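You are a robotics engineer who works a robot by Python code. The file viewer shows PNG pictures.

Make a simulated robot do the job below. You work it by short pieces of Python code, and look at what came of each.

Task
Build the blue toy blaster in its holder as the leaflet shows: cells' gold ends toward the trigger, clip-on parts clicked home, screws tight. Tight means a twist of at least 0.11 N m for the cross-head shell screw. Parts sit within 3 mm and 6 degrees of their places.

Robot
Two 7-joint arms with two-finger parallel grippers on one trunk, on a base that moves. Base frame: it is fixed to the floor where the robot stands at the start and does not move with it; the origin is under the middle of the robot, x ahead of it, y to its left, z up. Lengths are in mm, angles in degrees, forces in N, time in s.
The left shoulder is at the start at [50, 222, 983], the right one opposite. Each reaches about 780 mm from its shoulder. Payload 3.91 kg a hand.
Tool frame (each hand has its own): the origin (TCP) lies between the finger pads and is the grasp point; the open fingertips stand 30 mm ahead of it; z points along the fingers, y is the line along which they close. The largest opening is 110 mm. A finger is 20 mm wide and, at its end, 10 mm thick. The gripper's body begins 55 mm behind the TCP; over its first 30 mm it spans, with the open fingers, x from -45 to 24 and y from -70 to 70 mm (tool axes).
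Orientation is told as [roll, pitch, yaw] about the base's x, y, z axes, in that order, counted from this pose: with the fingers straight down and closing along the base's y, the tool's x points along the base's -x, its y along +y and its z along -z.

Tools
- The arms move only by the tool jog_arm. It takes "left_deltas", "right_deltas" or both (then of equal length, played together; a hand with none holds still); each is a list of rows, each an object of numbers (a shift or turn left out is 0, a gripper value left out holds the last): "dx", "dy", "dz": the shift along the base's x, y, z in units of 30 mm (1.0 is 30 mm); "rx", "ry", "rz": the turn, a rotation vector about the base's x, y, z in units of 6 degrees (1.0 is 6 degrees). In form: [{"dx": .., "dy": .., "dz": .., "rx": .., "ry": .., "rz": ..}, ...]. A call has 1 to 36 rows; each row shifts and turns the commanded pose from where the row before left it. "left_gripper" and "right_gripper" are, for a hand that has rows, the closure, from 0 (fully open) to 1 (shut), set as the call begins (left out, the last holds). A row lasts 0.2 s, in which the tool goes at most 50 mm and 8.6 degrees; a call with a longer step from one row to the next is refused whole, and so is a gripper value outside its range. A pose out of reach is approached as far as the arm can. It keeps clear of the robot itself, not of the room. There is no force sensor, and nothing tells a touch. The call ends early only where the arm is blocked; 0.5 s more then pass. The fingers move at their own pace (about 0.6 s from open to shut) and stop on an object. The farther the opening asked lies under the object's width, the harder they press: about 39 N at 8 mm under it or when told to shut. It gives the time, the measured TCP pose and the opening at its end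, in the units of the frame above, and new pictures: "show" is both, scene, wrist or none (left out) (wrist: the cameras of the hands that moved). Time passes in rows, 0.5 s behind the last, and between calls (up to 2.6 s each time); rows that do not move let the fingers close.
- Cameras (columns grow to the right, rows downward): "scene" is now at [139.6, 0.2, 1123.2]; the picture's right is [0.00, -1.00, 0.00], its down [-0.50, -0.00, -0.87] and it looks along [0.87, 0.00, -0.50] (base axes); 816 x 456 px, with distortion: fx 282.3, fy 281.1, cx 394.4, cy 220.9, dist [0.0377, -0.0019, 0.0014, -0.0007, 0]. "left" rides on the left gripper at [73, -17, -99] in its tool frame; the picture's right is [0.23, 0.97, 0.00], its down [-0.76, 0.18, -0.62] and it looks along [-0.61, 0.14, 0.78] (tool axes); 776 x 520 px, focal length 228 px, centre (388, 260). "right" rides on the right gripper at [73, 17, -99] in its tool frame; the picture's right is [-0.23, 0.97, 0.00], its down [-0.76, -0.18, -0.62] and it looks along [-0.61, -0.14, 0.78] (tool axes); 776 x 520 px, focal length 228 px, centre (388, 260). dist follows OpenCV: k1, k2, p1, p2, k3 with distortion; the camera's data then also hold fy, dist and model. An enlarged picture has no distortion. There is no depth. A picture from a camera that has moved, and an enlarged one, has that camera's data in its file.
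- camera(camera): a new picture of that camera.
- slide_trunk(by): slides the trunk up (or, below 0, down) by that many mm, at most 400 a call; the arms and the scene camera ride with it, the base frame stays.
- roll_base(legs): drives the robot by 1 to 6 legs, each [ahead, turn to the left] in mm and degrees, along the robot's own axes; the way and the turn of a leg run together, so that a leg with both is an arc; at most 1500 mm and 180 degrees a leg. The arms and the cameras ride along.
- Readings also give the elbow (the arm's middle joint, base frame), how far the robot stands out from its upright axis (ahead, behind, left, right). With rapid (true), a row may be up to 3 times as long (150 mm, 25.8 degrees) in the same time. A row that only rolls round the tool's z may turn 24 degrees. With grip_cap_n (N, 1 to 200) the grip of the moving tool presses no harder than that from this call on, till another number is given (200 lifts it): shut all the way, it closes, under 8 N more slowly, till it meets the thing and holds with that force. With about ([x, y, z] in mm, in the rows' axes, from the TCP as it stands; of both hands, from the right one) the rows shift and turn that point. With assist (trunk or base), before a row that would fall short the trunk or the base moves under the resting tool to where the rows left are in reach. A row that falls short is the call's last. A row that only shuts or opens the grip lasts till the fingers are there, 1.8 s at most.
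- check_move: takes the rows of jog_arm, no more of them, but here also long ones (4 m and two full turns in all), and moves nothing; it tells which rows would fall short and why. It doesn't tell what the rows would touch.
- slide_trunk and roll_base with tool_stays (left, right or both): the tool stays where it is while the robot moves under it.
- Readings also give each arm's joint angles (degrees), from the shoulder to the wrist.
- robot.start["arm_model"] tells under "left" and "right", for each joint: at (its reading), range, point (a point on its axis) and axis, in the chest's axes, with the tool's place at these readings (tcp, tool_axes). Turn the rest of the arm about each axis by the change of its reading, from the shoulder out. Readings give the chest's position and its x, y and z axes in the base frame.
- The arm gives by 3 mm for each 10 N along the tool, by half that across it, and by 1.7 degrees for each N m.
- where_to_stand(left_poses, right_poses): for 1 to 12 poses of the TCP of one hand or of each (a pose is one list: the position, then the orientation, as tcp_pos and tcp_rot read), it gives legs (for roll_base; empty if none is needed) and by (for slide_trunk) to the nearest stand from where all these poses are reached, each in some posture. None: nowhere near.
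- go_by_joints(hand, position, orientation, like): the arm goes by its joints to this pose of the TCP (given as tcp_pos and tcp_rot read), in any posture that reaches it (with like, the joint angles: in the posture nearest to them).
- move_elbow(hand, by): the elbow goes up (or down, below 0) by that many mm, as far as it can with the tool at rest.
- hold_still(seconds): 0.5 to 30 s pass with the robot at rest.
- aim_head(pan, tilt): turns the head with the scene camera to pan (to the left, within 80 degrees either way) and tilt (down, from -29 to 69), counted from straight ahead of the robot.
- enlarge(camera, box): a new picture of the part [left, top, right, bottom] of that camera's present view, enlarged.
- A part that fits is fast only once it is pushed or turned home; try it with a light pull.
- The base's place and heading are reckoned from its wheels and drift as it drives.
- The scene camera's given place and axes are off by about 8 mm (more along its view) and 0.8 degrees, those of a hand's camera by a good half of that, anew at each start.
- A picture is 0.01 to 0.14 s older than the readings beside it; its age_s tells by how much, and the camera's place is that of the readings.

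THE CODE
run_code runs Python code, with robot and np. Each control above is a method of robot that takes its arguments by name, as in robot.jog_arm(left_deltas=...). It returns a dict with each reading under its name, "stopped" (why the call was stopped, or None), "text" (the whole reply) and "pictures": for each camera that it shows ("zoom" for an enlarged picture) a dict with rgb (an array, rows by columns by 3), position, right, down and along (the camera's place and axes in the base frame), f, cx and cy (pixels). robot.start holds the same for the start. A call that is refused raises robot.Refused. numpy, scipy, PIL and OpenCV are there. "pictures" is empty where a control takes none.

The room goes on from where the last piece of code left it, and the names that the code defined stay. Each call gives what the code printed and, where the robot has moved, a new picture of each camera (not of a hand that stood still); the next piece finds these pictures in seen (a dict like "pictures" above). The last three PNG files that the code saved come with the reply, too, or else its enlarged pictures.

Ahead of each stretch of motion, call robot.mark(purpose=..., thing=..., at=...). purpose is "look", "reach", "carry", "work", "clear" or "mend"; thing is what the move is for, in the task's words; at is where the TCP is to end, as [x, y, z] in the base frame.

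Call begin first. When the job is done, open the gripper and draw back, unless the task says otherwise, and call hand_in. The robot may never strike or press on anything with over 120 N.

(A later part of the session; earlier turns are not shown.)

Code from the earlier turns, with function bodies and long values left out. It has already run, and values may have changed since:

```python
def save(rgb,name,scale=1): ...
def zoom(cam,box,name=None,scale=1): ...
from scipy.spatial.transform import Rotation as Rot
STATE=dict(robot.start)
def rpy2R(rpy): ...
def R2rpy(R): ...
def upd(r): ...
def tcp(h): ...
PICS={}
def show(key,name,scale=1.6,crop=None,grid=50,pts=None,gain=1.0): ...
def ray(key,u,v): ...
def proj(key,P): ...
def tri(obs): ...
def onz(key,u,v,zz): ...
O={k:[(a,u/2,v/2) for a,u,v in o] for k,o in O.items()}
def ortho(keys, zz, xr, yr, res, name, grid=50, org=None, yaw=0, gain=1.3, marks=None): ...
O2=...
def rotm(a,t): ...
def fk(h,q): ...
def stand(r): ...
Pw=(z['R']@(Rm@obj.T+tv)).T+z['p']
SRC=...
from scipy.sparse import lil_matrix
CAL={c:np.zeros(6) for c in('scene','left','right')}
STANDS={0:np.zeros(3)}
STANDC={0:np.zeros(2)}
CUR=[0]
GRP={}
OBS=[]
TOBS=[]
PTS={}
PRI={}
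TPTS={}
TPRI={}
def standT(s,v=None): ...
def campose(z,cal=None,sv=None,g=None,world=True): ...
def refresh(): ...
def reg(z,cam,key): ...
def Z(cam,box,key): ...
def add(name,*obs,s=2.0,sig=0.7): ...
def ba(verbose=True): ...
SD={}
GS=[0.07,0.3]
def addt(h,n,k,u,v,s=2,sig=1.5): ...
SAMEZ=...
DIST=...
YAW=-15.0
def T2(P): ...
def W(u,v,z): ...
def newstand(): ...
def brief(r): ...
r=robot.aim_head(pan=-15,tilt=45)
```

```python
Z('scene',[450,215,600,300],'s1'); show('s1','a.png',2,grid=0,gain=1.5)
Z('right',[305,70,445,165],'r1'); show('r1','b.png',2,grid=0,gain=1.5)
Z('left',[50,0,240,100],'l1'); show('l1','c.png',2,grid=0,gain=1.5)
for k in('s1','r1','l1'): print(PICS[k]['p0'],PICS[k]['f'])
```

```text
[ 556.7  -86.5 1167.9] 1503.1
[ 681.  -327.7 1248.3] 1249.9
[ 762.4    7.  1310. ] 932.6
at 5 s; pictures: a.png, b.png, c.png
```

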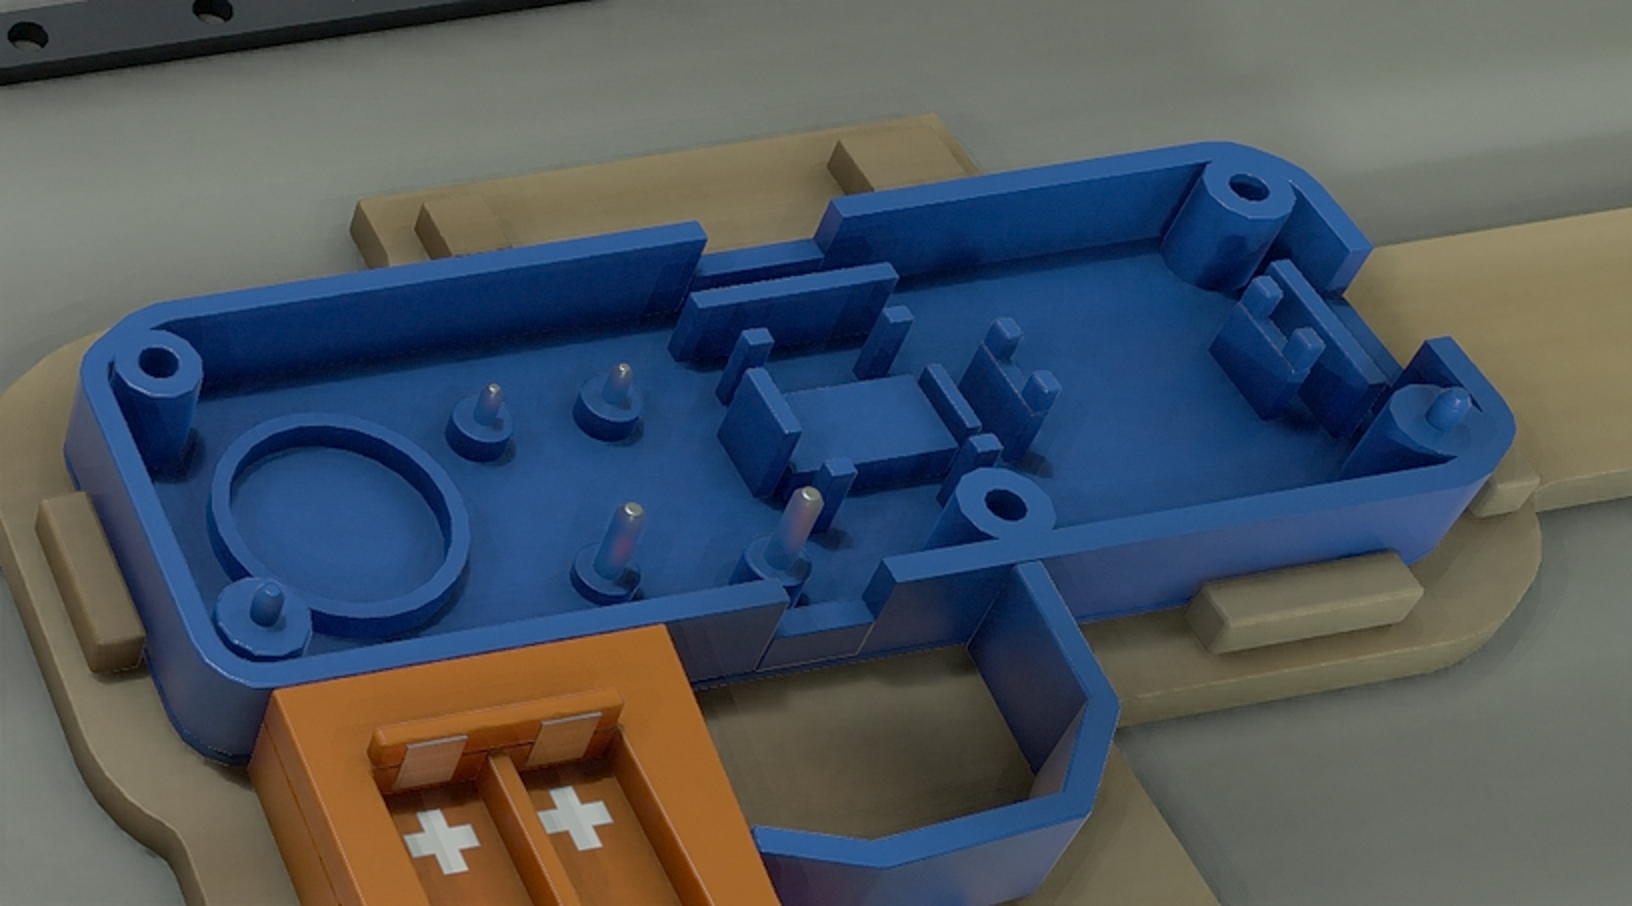

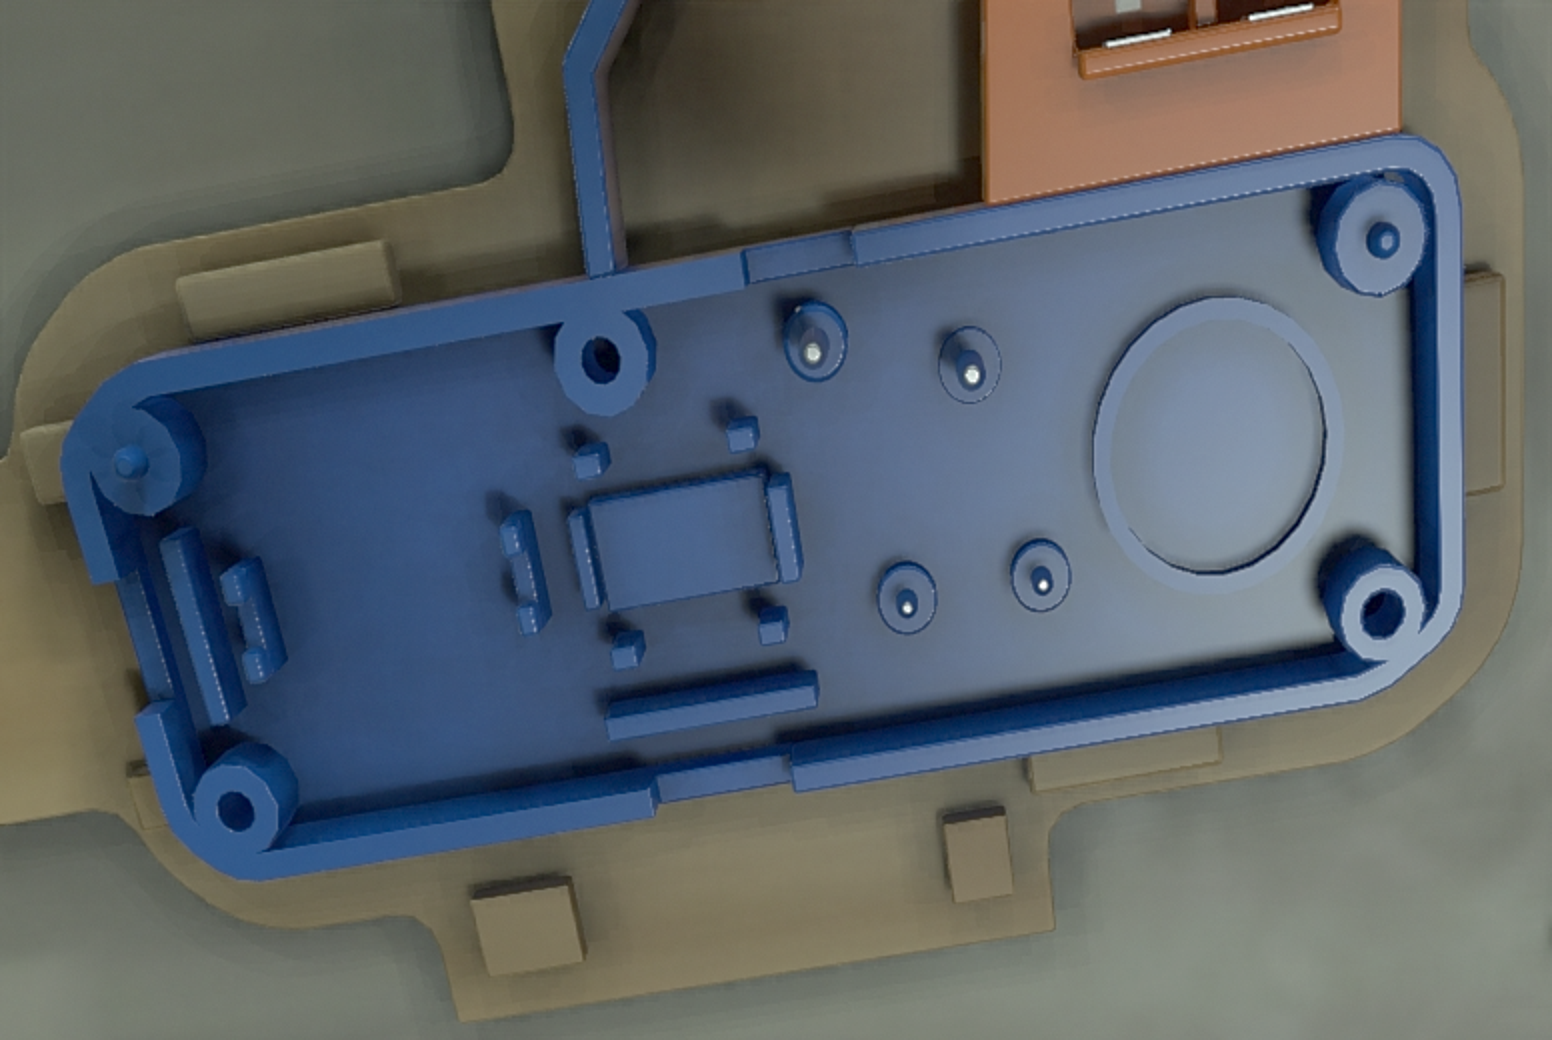

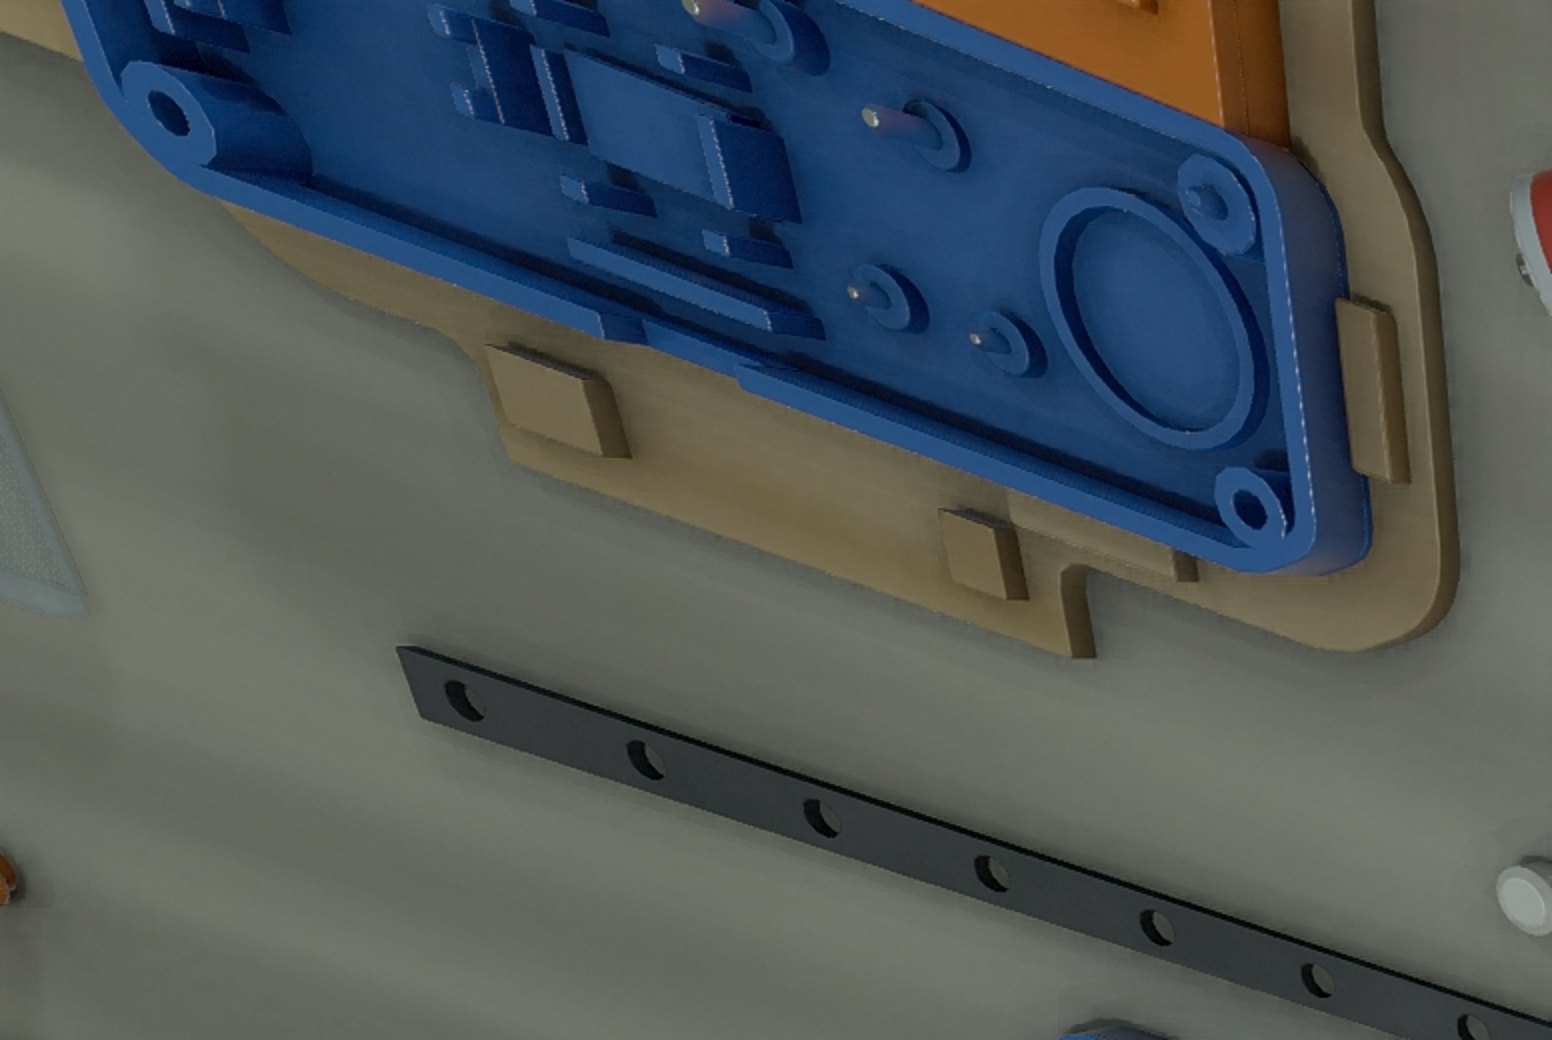

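```python
add('bossRear',('s1',157,362),('r1',1383,613),('l1',1250,507))
add('bossFront',('s1',1248,187),('r1',235,811),('l1',167,113))
add('bossMid',('s1',1006,504),('r1',600,360))
add('pinGear',('s1',632,510),('r1',973,375),('l1',870,119))
add('pinTrig',('s1',811,494),('r1',813,354),('l1',692,6))
add('pinPcb1',('s1',494,388),('r1',1043,585),('l1',975,339))
add('pinPcb2',('s1',624,368),('r1',907,608),('l1',853,293))
add('pegRear',('s1',266,587),('r1',1384,240),('l1',1190,201),sig=1.2)
add('pegFront',('s1',1458,396),('r1',125,463),sig=1.2)
add('ring',('s1',340,515),('r1',1218,445),('l1',1148,310),sig=1.2)
add('strip1',('l1',465,700));add('strip2',('l1',646,760));add('strip3',('l1',822,818));add('strip4',('l1',992,874),('s1',212,10),('s0',1046,289));add('strip5',('l1',1157,928),('s1',28,36),('s0',940,280))
add('plusL',('s1',441,842));add('plusR',('s1',575,818))
add('notchA',('s1',706,238),('r1',793,768),sig=1); add('notchB',('s1',840,217),('r1',653,790),sig=1.5)
add('mpA',('s1',756,337),('r1',772,630),('l1',713,243)); add('mpB',('s1',897,315),('r1',625,655),('l1',570,188)); add('mpC',('s1',838,467),('r1',740,438),('l1',666,58)); add('mpD',('s1',983,443),('r1',588,465))
add('forkA1',('s1',1005,328),('r1',528,623),('l1',462,100),sig=1);add('forkA2',('s1',1044,381),('r1',511,542),('l1',438,20),sig=1)
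add('forkB1',('s1',1266,288),('r1',254,669),sig=1);add('forkB2',('s1',1307,340),('r1',233,590),sig=1)
add('sideTop',('s1',889,558),('r1',742,254),sig=1); add('sideTop2',('s1',787,601),('r1',853,233),sig=1.5)
Z('scene',[230,190,460,340],'s1b'); show('s1b','a.png',2,grid=0,gain=1.3)
Z('right',[440,10,680,200],'r1b'); show('r1b','b.png',2,grid=0,gain=1.3)
Z('left',[230,20,460,200],'l1b'); show('l1b','c.png',2,grid=0,gain=1.3)
```

```text
at 5 s; pictures: a.png, b.png, c.png
```

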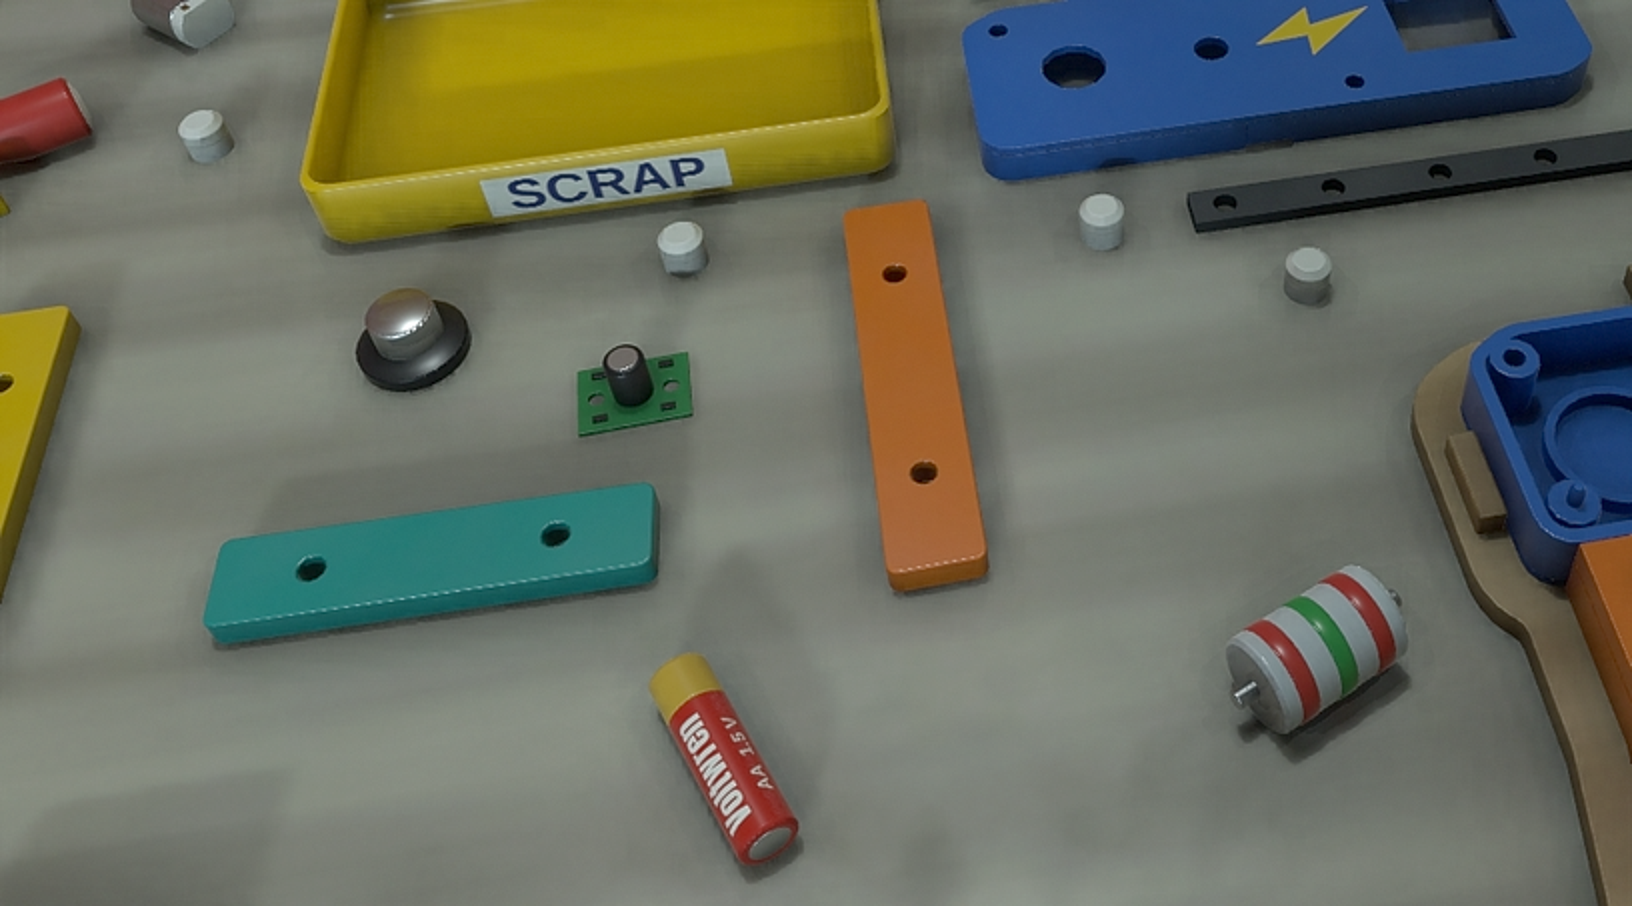

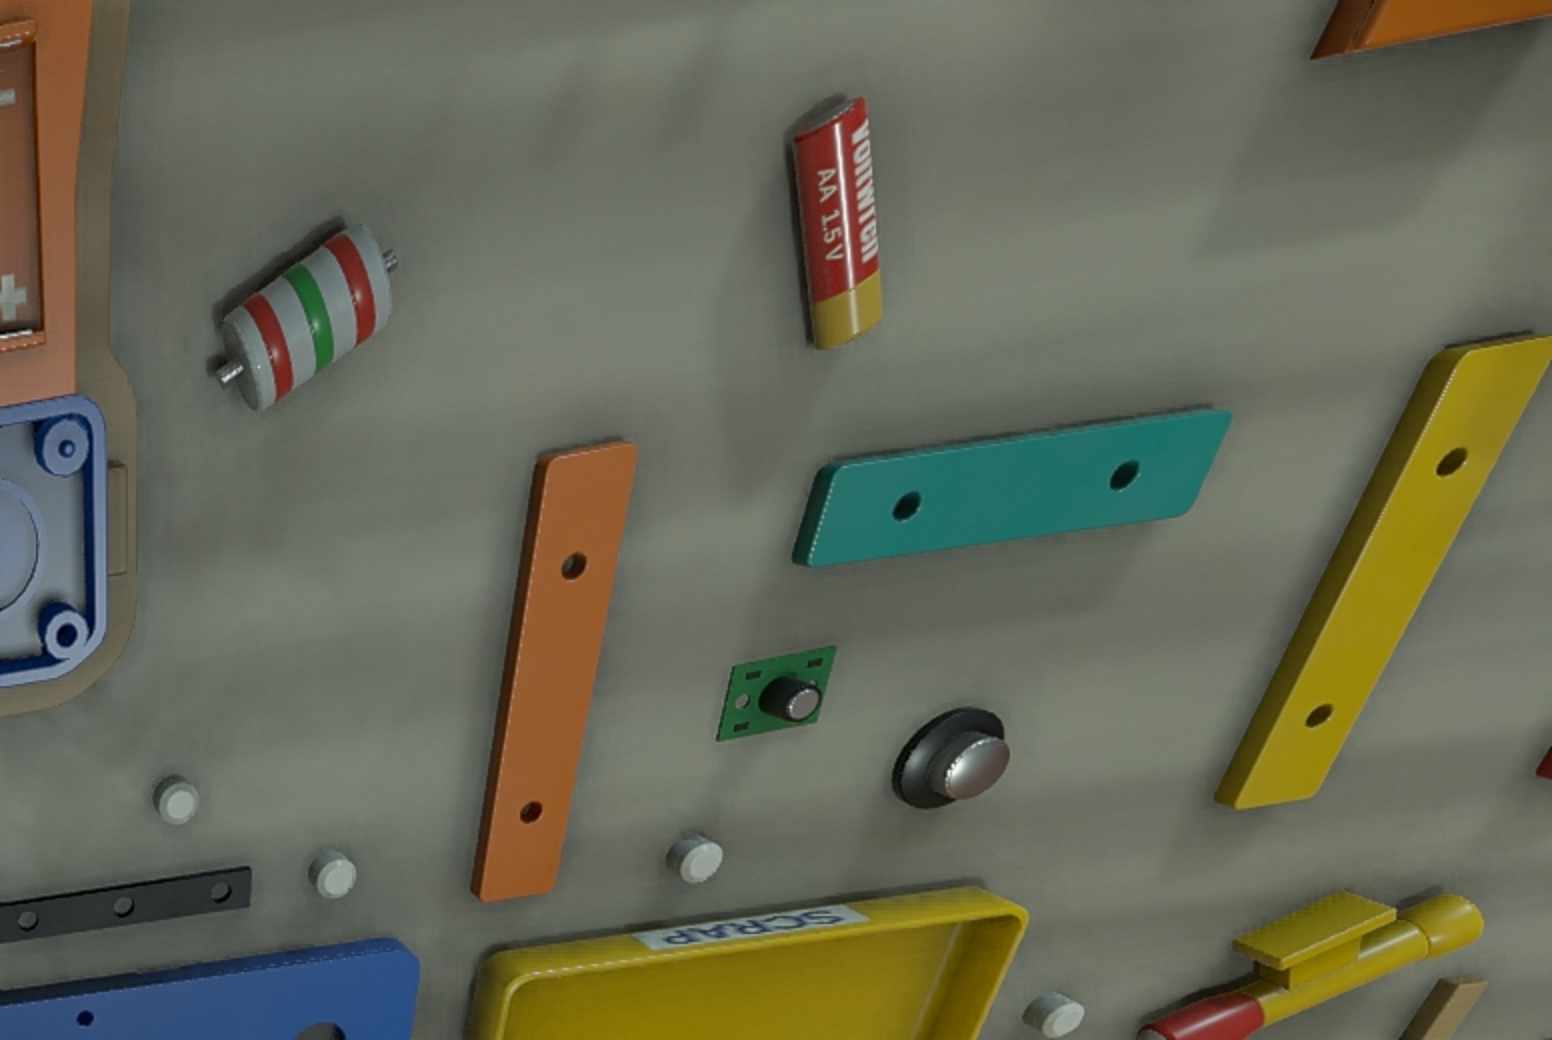

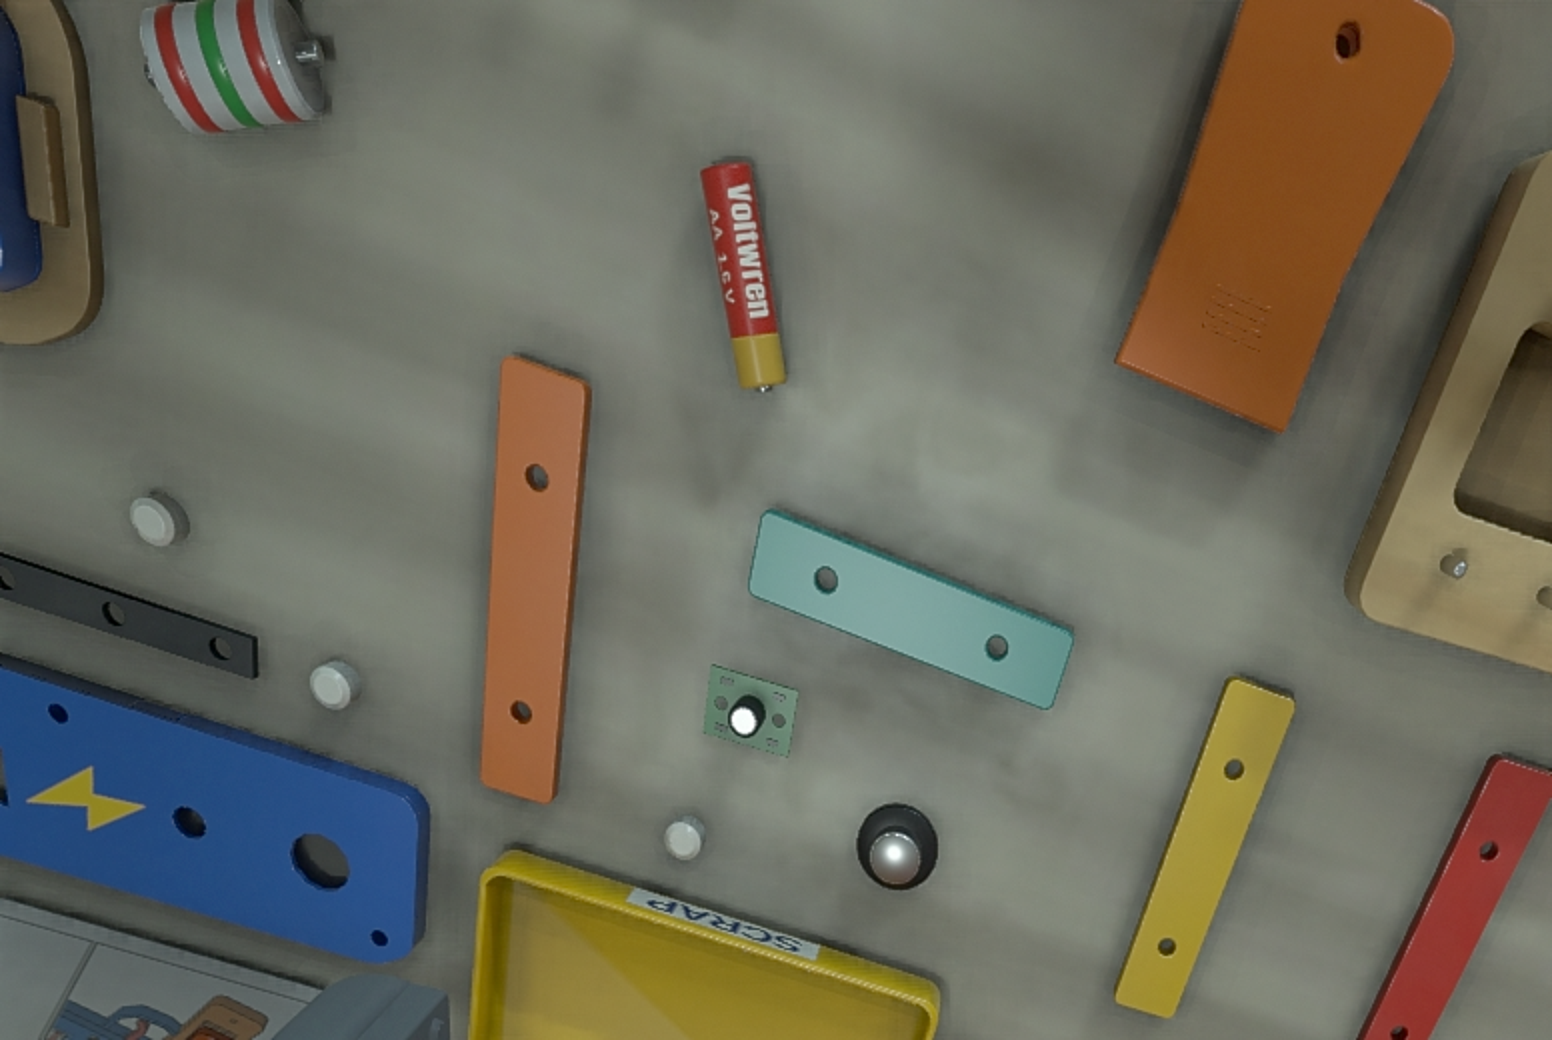

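```python
add('ohole',('s1b',924,471),('r1b',574,566),('l1b',537,477))
add('ohole2',('s1b',894,272),('r1b',531,812),('l1b',521,712),('s0',345,234))
add('teal',('s1b',555,533),('r1b',907,506),('l1b',825,579))
add('teal2',('s1b',311,568),('r1b',1126,476),('l1b',997,647))
add('yel1',('r1b',1452,462),('l1b',1234,769),('s1b',2,382));add('yel2',('r1b',1320,715),('l1b',1166,947))
add('strip8',('s1b',1225,202),('r1b',221,892),('l1b',220,648),('s0',632,256));add('strip7',('s1b',1333,186),('r1b',123,906),('l1b',113,614),('s0',734,263))
add('pcbTop',('s1b',623,358),('r1b',800,702),('l1b',743,722),('s0',128,223))
add('pcbH1',('s1b',596,399),('l1b',779,720));add('pcbH2',('s1b',671,385),('r1b',742,701),('l1b',721,703))
add('pcbC1',('s1b',580,433),('r1b',837,647),('l1b',799,688));add('pcbC2',('s1b',693,413),('r1b',735,666),('l1b',712,665));add('pcbC3',('s1b',688,352),('r1b',718,741),('l1b',704,734));add('pcbC4',('s1b',579,371),('l1b',788,757))
add('spkTop',('s1b',400,313),('r1b',976,766),('l1b',895,859),sig=1)
add('spkBase',('s1b',413,341),('r1b',951,758),('l1b',898,847),sig=1.2)
add('capA',('s1b',680,234),('r1b',700,862),('l1b',683,841));add('capB',('s1b',1102,206),('r1b',335,877),('l1b',331,686));add('capC',('s1b',1309,260),('r1b',178,803),('l1b',152,521))
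add('topH1',('s1b',998,30),('l1b',379,938),('s0',479,138));add('topH2',('s1b',1354,81),('l1b',58,713),('r1b',85,1018),('s0',779,205));add('topKnob',('s1b',1211,48),('l1b',190,821),('s0',659,172));add('topCap',('s1b',1074,66),('l1b',320,861),('s0',536,162))
add('topH3',('s0',965,173))
add('cellend',('s1b',769,845));
add('drumL',('s1b',1239,696),('l1b',317,50),('r0',1153,543),sig=1.2);add('drumR',('r1b',222,377),('r0',983,585),sig=1.2)
add('covHole',('l1b',1348,38),('lf0',596,586+160))
SAMEZ+=[('ohole','ohole2',.2),('teal','teal2',.2),('yel1','yel2',.2),('yel1','ohole',.3),('strip1','strip8',.2),('strip1','strip7',.2),('topH1','topH2',.2),('topH1','topH3',.2),('topH1','topKnob',.2),('capA','capB',.2),('capA','capC',.2)]
GS[:]=[0.08,0.8]
ba()
for n in PTS: print(n,T2(PTS[n]),end=' | ')
Z('left',[270,200,480,300],'l1c'); show('l1c','a.png',2,grid=0,gain=1.4)
Z('scene',[110,145,370,240],'s1c'); show('s1c','b.png',2,grid=0,gain=1.3)
Z('right',[235,170,345,290],'r1c'); show('r1c','c.png',1.6,grid=0,gain=1.5)
```

```text
rms 9.8 it 15
scene [-0.21 -0.45  0.89] [-7.03  4.53 -2.83] sd [0.12 0.11 0.09] [0.97 0.86 0.79]
left [0.19 0.05 0.14] [2.97 0.58 5.61] sd [0.12 0.1  0.1 ] [0.75 0.82 0.93]
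right [-0.27  0.08  0.41] [ 3.91 -8.43  1.57] sd [0.12 0.1  0.1 ] [0.75 0.82 0.9 ]
stand 1 [-4.83  2.48  0.12] [1.2  1.11 0.09]
 bad strip4 l1 [31.68 -0.19]
 bad strip4 s1 [58.58 -0.34]
 bad strip4 s0 [-21.1    0.36]
 bad strip5 l1 [30.8  -0.19]
 bad strip5 s1 [58.92 -0.34]
 bad strip5 s0 [-20.68   0.36]
 bad sideTop s1 [5.95 0.5 ]
 bad yel1 s1b [-35.4  104.66]
 bad ('right', 'f-11') rf0 [-0.79 -4.47]
lTL [1150.28   41.83 1065.32] | lTR [1152.95 -376.65 1065.31] | lBR [1008.43 -378.46  804.35] | lBL [1008.58   42.49  804.35] | tile2 [375.6  520.89   3.96] | bossFront [ 804.31 -245.86  828.21] | bossMid [ 757.48 -178.97  828.25] | bossRear [803.47 -74.   828.22] | capTop [ 913.18 -409.19  812.79] | cellend [721.79 119.65 806.86] | griphole [664.72 -89.79 828.13] | hcorner [ 703.13 -186.03  808.01] | lFA [1056.65 -269.22  887.3 ] | lc8 [1096.45 -268.04  964.  ] | ohole [810.97  76.81 809.28] | plateA [782.73 422.86  78.94] | plateB [790.44 266.53  76.17] | plusL [726.42 -85.42 821.84] | plusR [ 726.38 -103.57  821.85] | screw1 [654.18 108.36 823.61] | screw3 [654.28  48.09 823.46] | screw4 [654.29  18.16 823.43] | shelf1R [ 752.39 -431.87  419.72] | strip1 [ 892.99 -251.62  805.23] | strip2 [ 893.02 -218.59  805.23] | strip3 [ 893.04 -185.56  805.23] | teal [809.8  168.13 809.29] | tray1L [750.17 657.13 439.5 ] | tray1R [759.89  29.5  439.32] | tray2L [747.23 650.28 107.3 ] | tray2R [754.69  28.02 107.23] | capA [905.05 137.06 810.85] | capB [891.86  16.31 810.85] | capC [860.11 -36.96 810.86] | covHole [646.7  272.   813.87] | drumL [733.37  13.82 813.14] | drumR [751.41 -28.89 813.06] | forkA1 [ 786.55 -196.33  827.79] | forkA2 [ 776.49 -196.31  827.82] | forkB1 [ 786.6  -237.56  827.26] | forkB2 [ 776.49 -237.37  827.38] | mpA [ 793.26 -161.78  825.76] | mpB [ 793.13 -183.67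  825.94] | mpC [ 769.38 -161.88  825.72] | mpD [ 769.37 -183.63  825.62] | notchA [ 810.89 -161.97  827.89] | notchB [ 810.69 -183.22  828.19] | ohole2 [880.27  77.91 809.28] | pcbC1 [845.98 165.56 801.79] | pcbC2 [847.46 136.14 801.35] | pcbC3 [869.48 137.3  801.09] | pcbC4 [868.32 166.68 800.83] | pcbH1 [857.25 161.54 801.29] | pcbH2 [858.14 141.48 801.43] | pcbTop [857.87 151.29 815.42] | pegFront [ 759.01 -245.55  834.1 ] | pegRear [759.82 -73.11 834.2 ] | pinGear [ 766.66 -128.9   827.86] | pinPcb1 [ 793.63 -122.07  822.92] | pinPcb2 [ 793.62 -142.07  822.78] | pinTrig [ 760.68 -149.93  833.74] | ring [780.8  -94.97 816.29] | sideTop [ 748.81 -157.02  833.36] | sideTop2 [ 748.79 -142.54  827.71] | spkBase [884.7  211.51 804.79] | spkTop [884.91 211.51 816.34] | strip4 [ 888.47 -138.82  805.74] | strip5 [ 888.48 -106.03  805.79] | strip7 [893.04 -53.71 805.23] | strip8 [892.82 -20.52 805.21] | teal2 [811.15 226.75 809.28] | topCap [951.11  14.51 814.72] | topH1 [973.61  35.51 814.44] | topH2 [927.46 -69.24 814.44] | topH3 [ 973.92 -136.53  814.44] | topKnob [951.13 -29.29 814.46] | yel1 [821.49 316.73 809.36] | yel2 [887.02 318.01 809.4 ] |
at 5 s; pictures: a.png, b.png, c.png
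```

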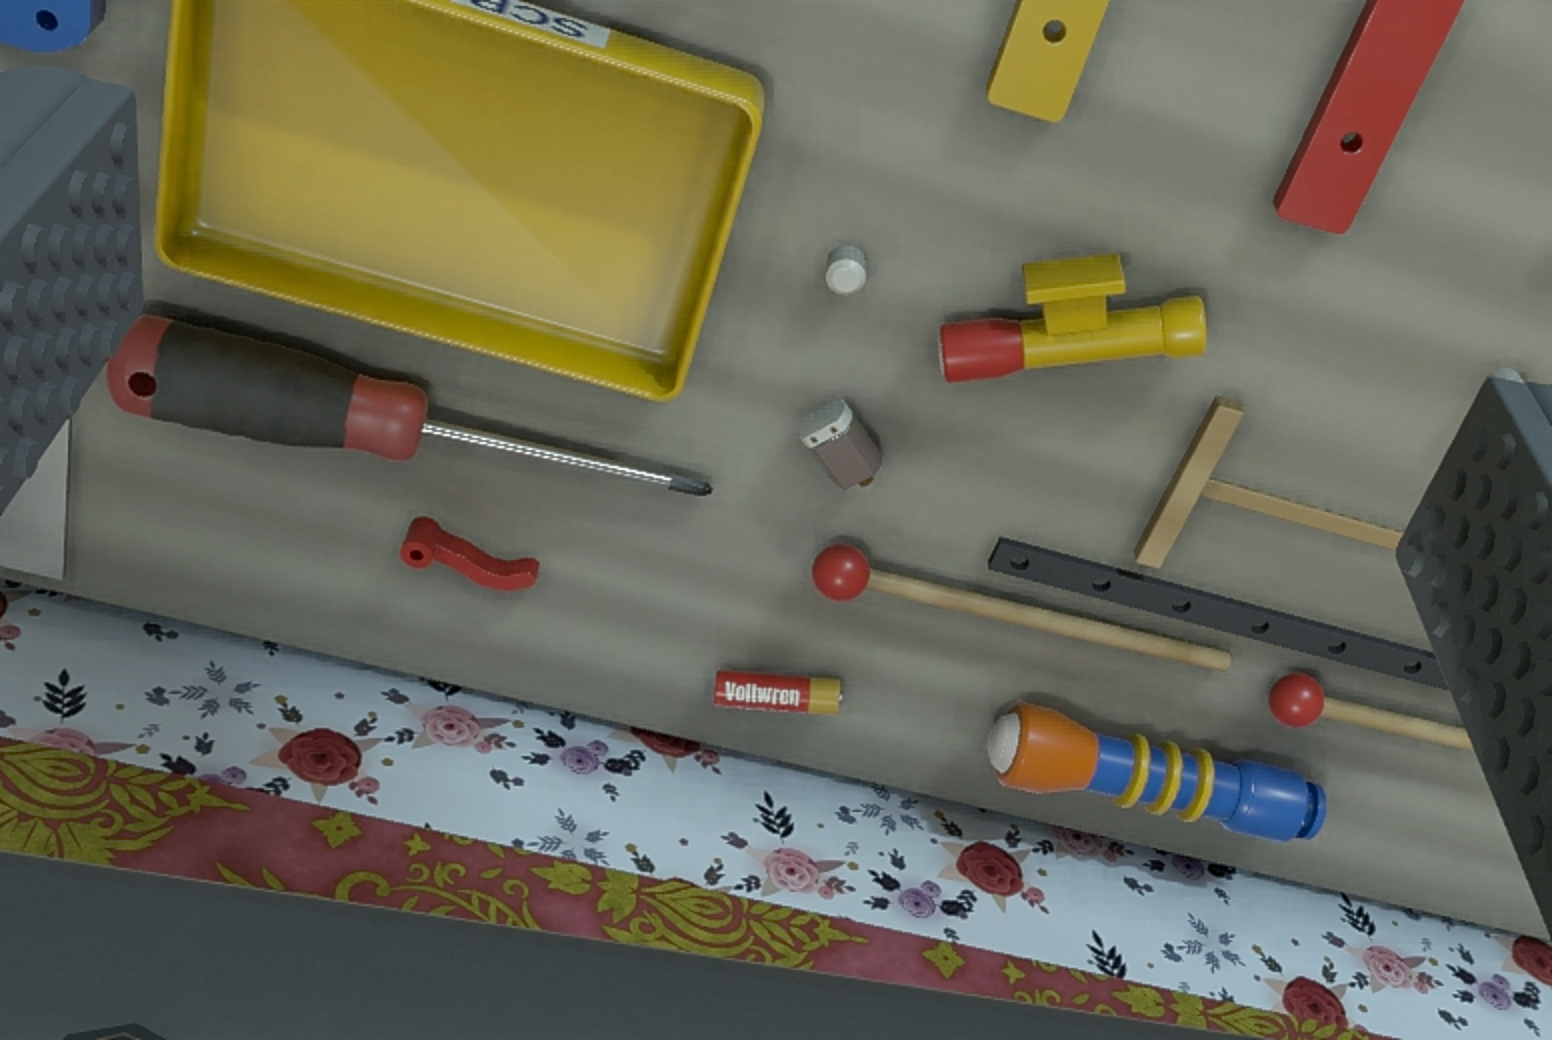

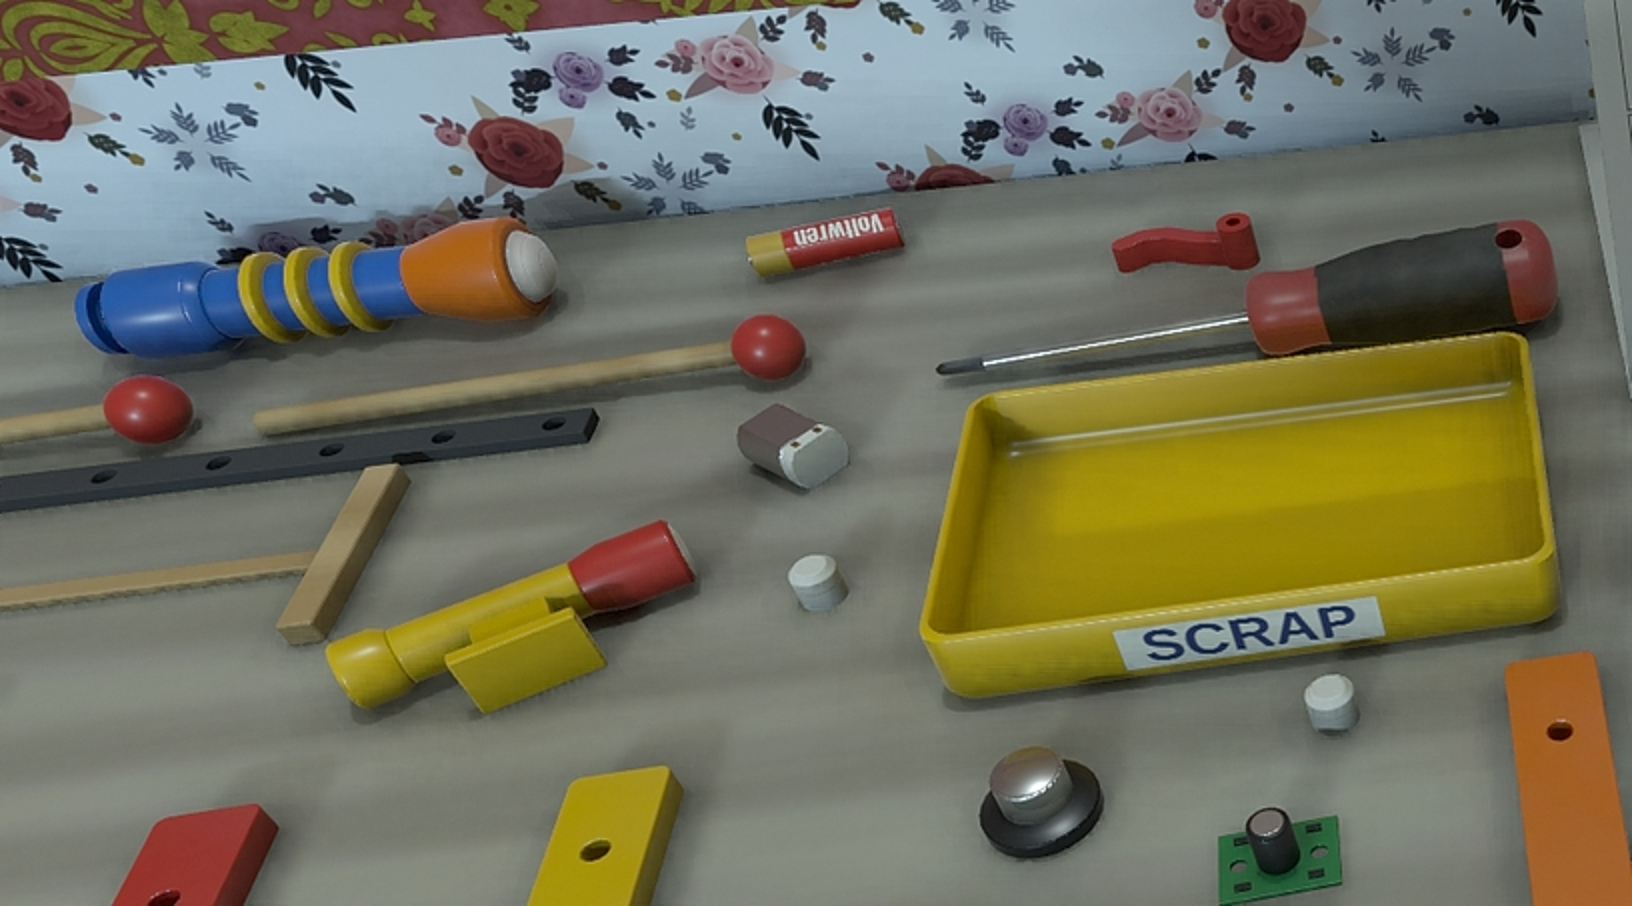

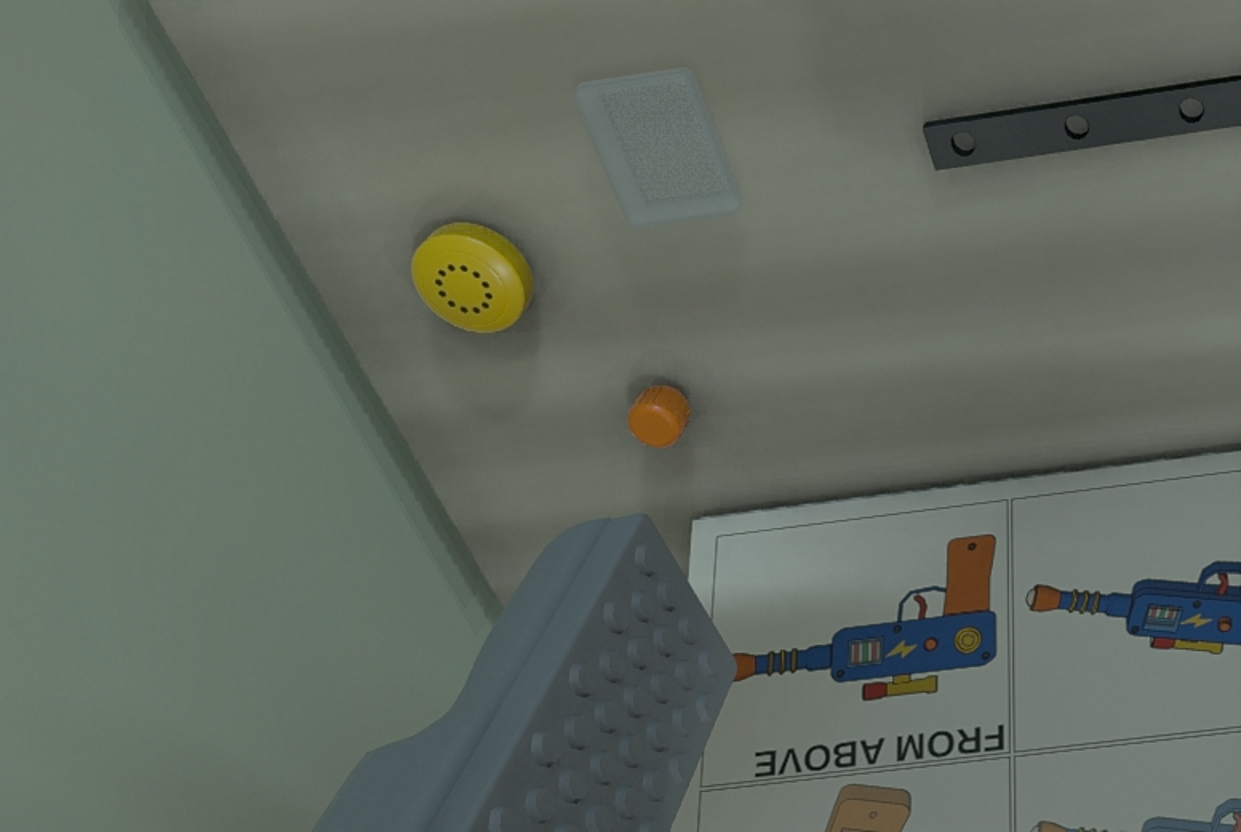

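```python
def rm(n,k=None): OBS[:]=[o for o in OBS if not(o[0]==n and (k is None or o[1]==k))]
rm('strip4','s1');rm('strip5','s1');rm('yel1','s1b');rm('sideTop');PTS.pop('sideTop');rm('tile2');PTS.pop('tile2')
add('strip1',('r1c',963,143),s=1.6);add('strip2',('r1c',1076,126),s=1.6);add('strip3',('r1c',1191,110),s=1.6)
add('capTop',('r1c',463,289),s=1.6);add('lBR',('r1c',692,519),s=1.6)
add('knobTop',('r1c',656,423),s=1.6);add('knobTop',('sleaf',1260,810),sig=1)
add('yel2',('s1c',595,850),('l1c',1054,31));add('ohole2',('s1c',1560,730));add('pcbTop',('s1c',1268,822));add('capA',('s1c',1329,686))
add('capD',('s1c',813,567),('l1c',845,275))
add('ballA',('s1c',768,347),('l1c',841,572));add('ballB',('s1c',148,409),('l1c',1296,700))
add('stB1',('s1c',553,424),('l1c',1019,562));add('stB2',('s1c',443,437),('l1c',1101,584));add('stB5',('s1c',103,477),('l1c',1337,647))
add('trigHole',('s1c',1233,220),('l1c',415,555))
add('trigTip',('s1c',1114,243),('l1c',535,577),sig=1.5)
add('sdTip',('s1c',936,371),('l1c',712,489));add('sdHole',('s1c',1509,238),('l1c',142,384),sig=1);add('sdNeck',('s1c',1250,317),('l1c',422,428),sig=1.5)
add('motT1',('s1c',796,443),('l1c',833,427));add('motT2',('s1c',818,429),('l1c',813,438))
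add('cell2nub',('s1c',749,260),('l1c',843,698),sig=1.2)
add('scF1',('s1c',447,655),('l1c',1126,291),sig=1.2);add('scF2',('s1c',568,607),('l1c',1027,304),sig=1.2)
add('scF3',('s1c',485,714),('l1c',1120,254),sig=1.2);add('scF4',('s1c',607,663),('l1c',1023,266),sig=1.2)
SAMEZ+=[('ballA','ballB',.3),('stB1','stB5',.2),('stB1','strip1',.3),('capD','capA',.2)]
ba()
for n in list(PTS)[-22:]: print(n,T2(PTS[n]),end=' | ')
Z('right',[375,0,455,95],'r1d'); show('r1d','a.png',1.6,grid=0,gain=1.3)
Z('scene',[455,265,575,375],'s1d'); show('s1d','b.png',1.6,grid=0,gain=1.3)
Z('scene',[545,155,635,220],'s1e'); show('s1e','c.png',1.6,grid=0,gain=1.5)
```

```text
rms 0.52 it 5
scene [-0.19 -0.44  0.9 ] [-7.03  4.5  -2.77] sd [0.11 0.1  0.09] [0.9  0.85 0.79]
left [0.16 0.04 0.11] [3.03 0.41 5.63] sd [0.11 0.1  0.09] [0.74 0.82 0.91]
right [-0.3   0.08  0.39] [ 3.84 -8.39  1.38] sd [0.12 0.1  0.1 ] [0.75 0.82 0.88]
stand 1 [-4.94  2.3   0.2 ] [1.15 1.06 0.08]
 bad ('right', 'f-11') rf0 [-0.87 -4.46]
topKnob [951.51 -29.11 814.48] | yel1 [821.11 316.83 809.49] | yel2 [886.54 318.1  809.51] | ballA [1099.49  319.08  810.07] | ballB [1104.53  509.19  810.07] | capD [981.97 282.96 811.46] | cell2nub [1163.5   340.18  805.01] | knobTop [ 963.32 -368.97  816.08] | motT1 [1035.71  295.87  816.51] | motT2 [1042.47  290.85  815.9 ] | scF1 [955.19 369.12 819.52] | scF2 [968.61 341.37 820.  ] | scF3 [952.51 368.68 799.01] | scF4 [966.   339.85 799.89] | sdHole [1080.56   74.14  831.59] | sdNeck [1083.31  162.07  811.22] | sdTip [1081.03  264.53  805.75] | stB1 [1077.85  382.18  804.96] | stB2 [1078.48  415.57  804.39] | stB5 [1078.07  514.44  804.93] | trigHole [1135.17  168.3   816.78] | trigTip [1136.44  210.93  811.63] |
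at 5 s; pictures: a.png, b.png, c.png
```

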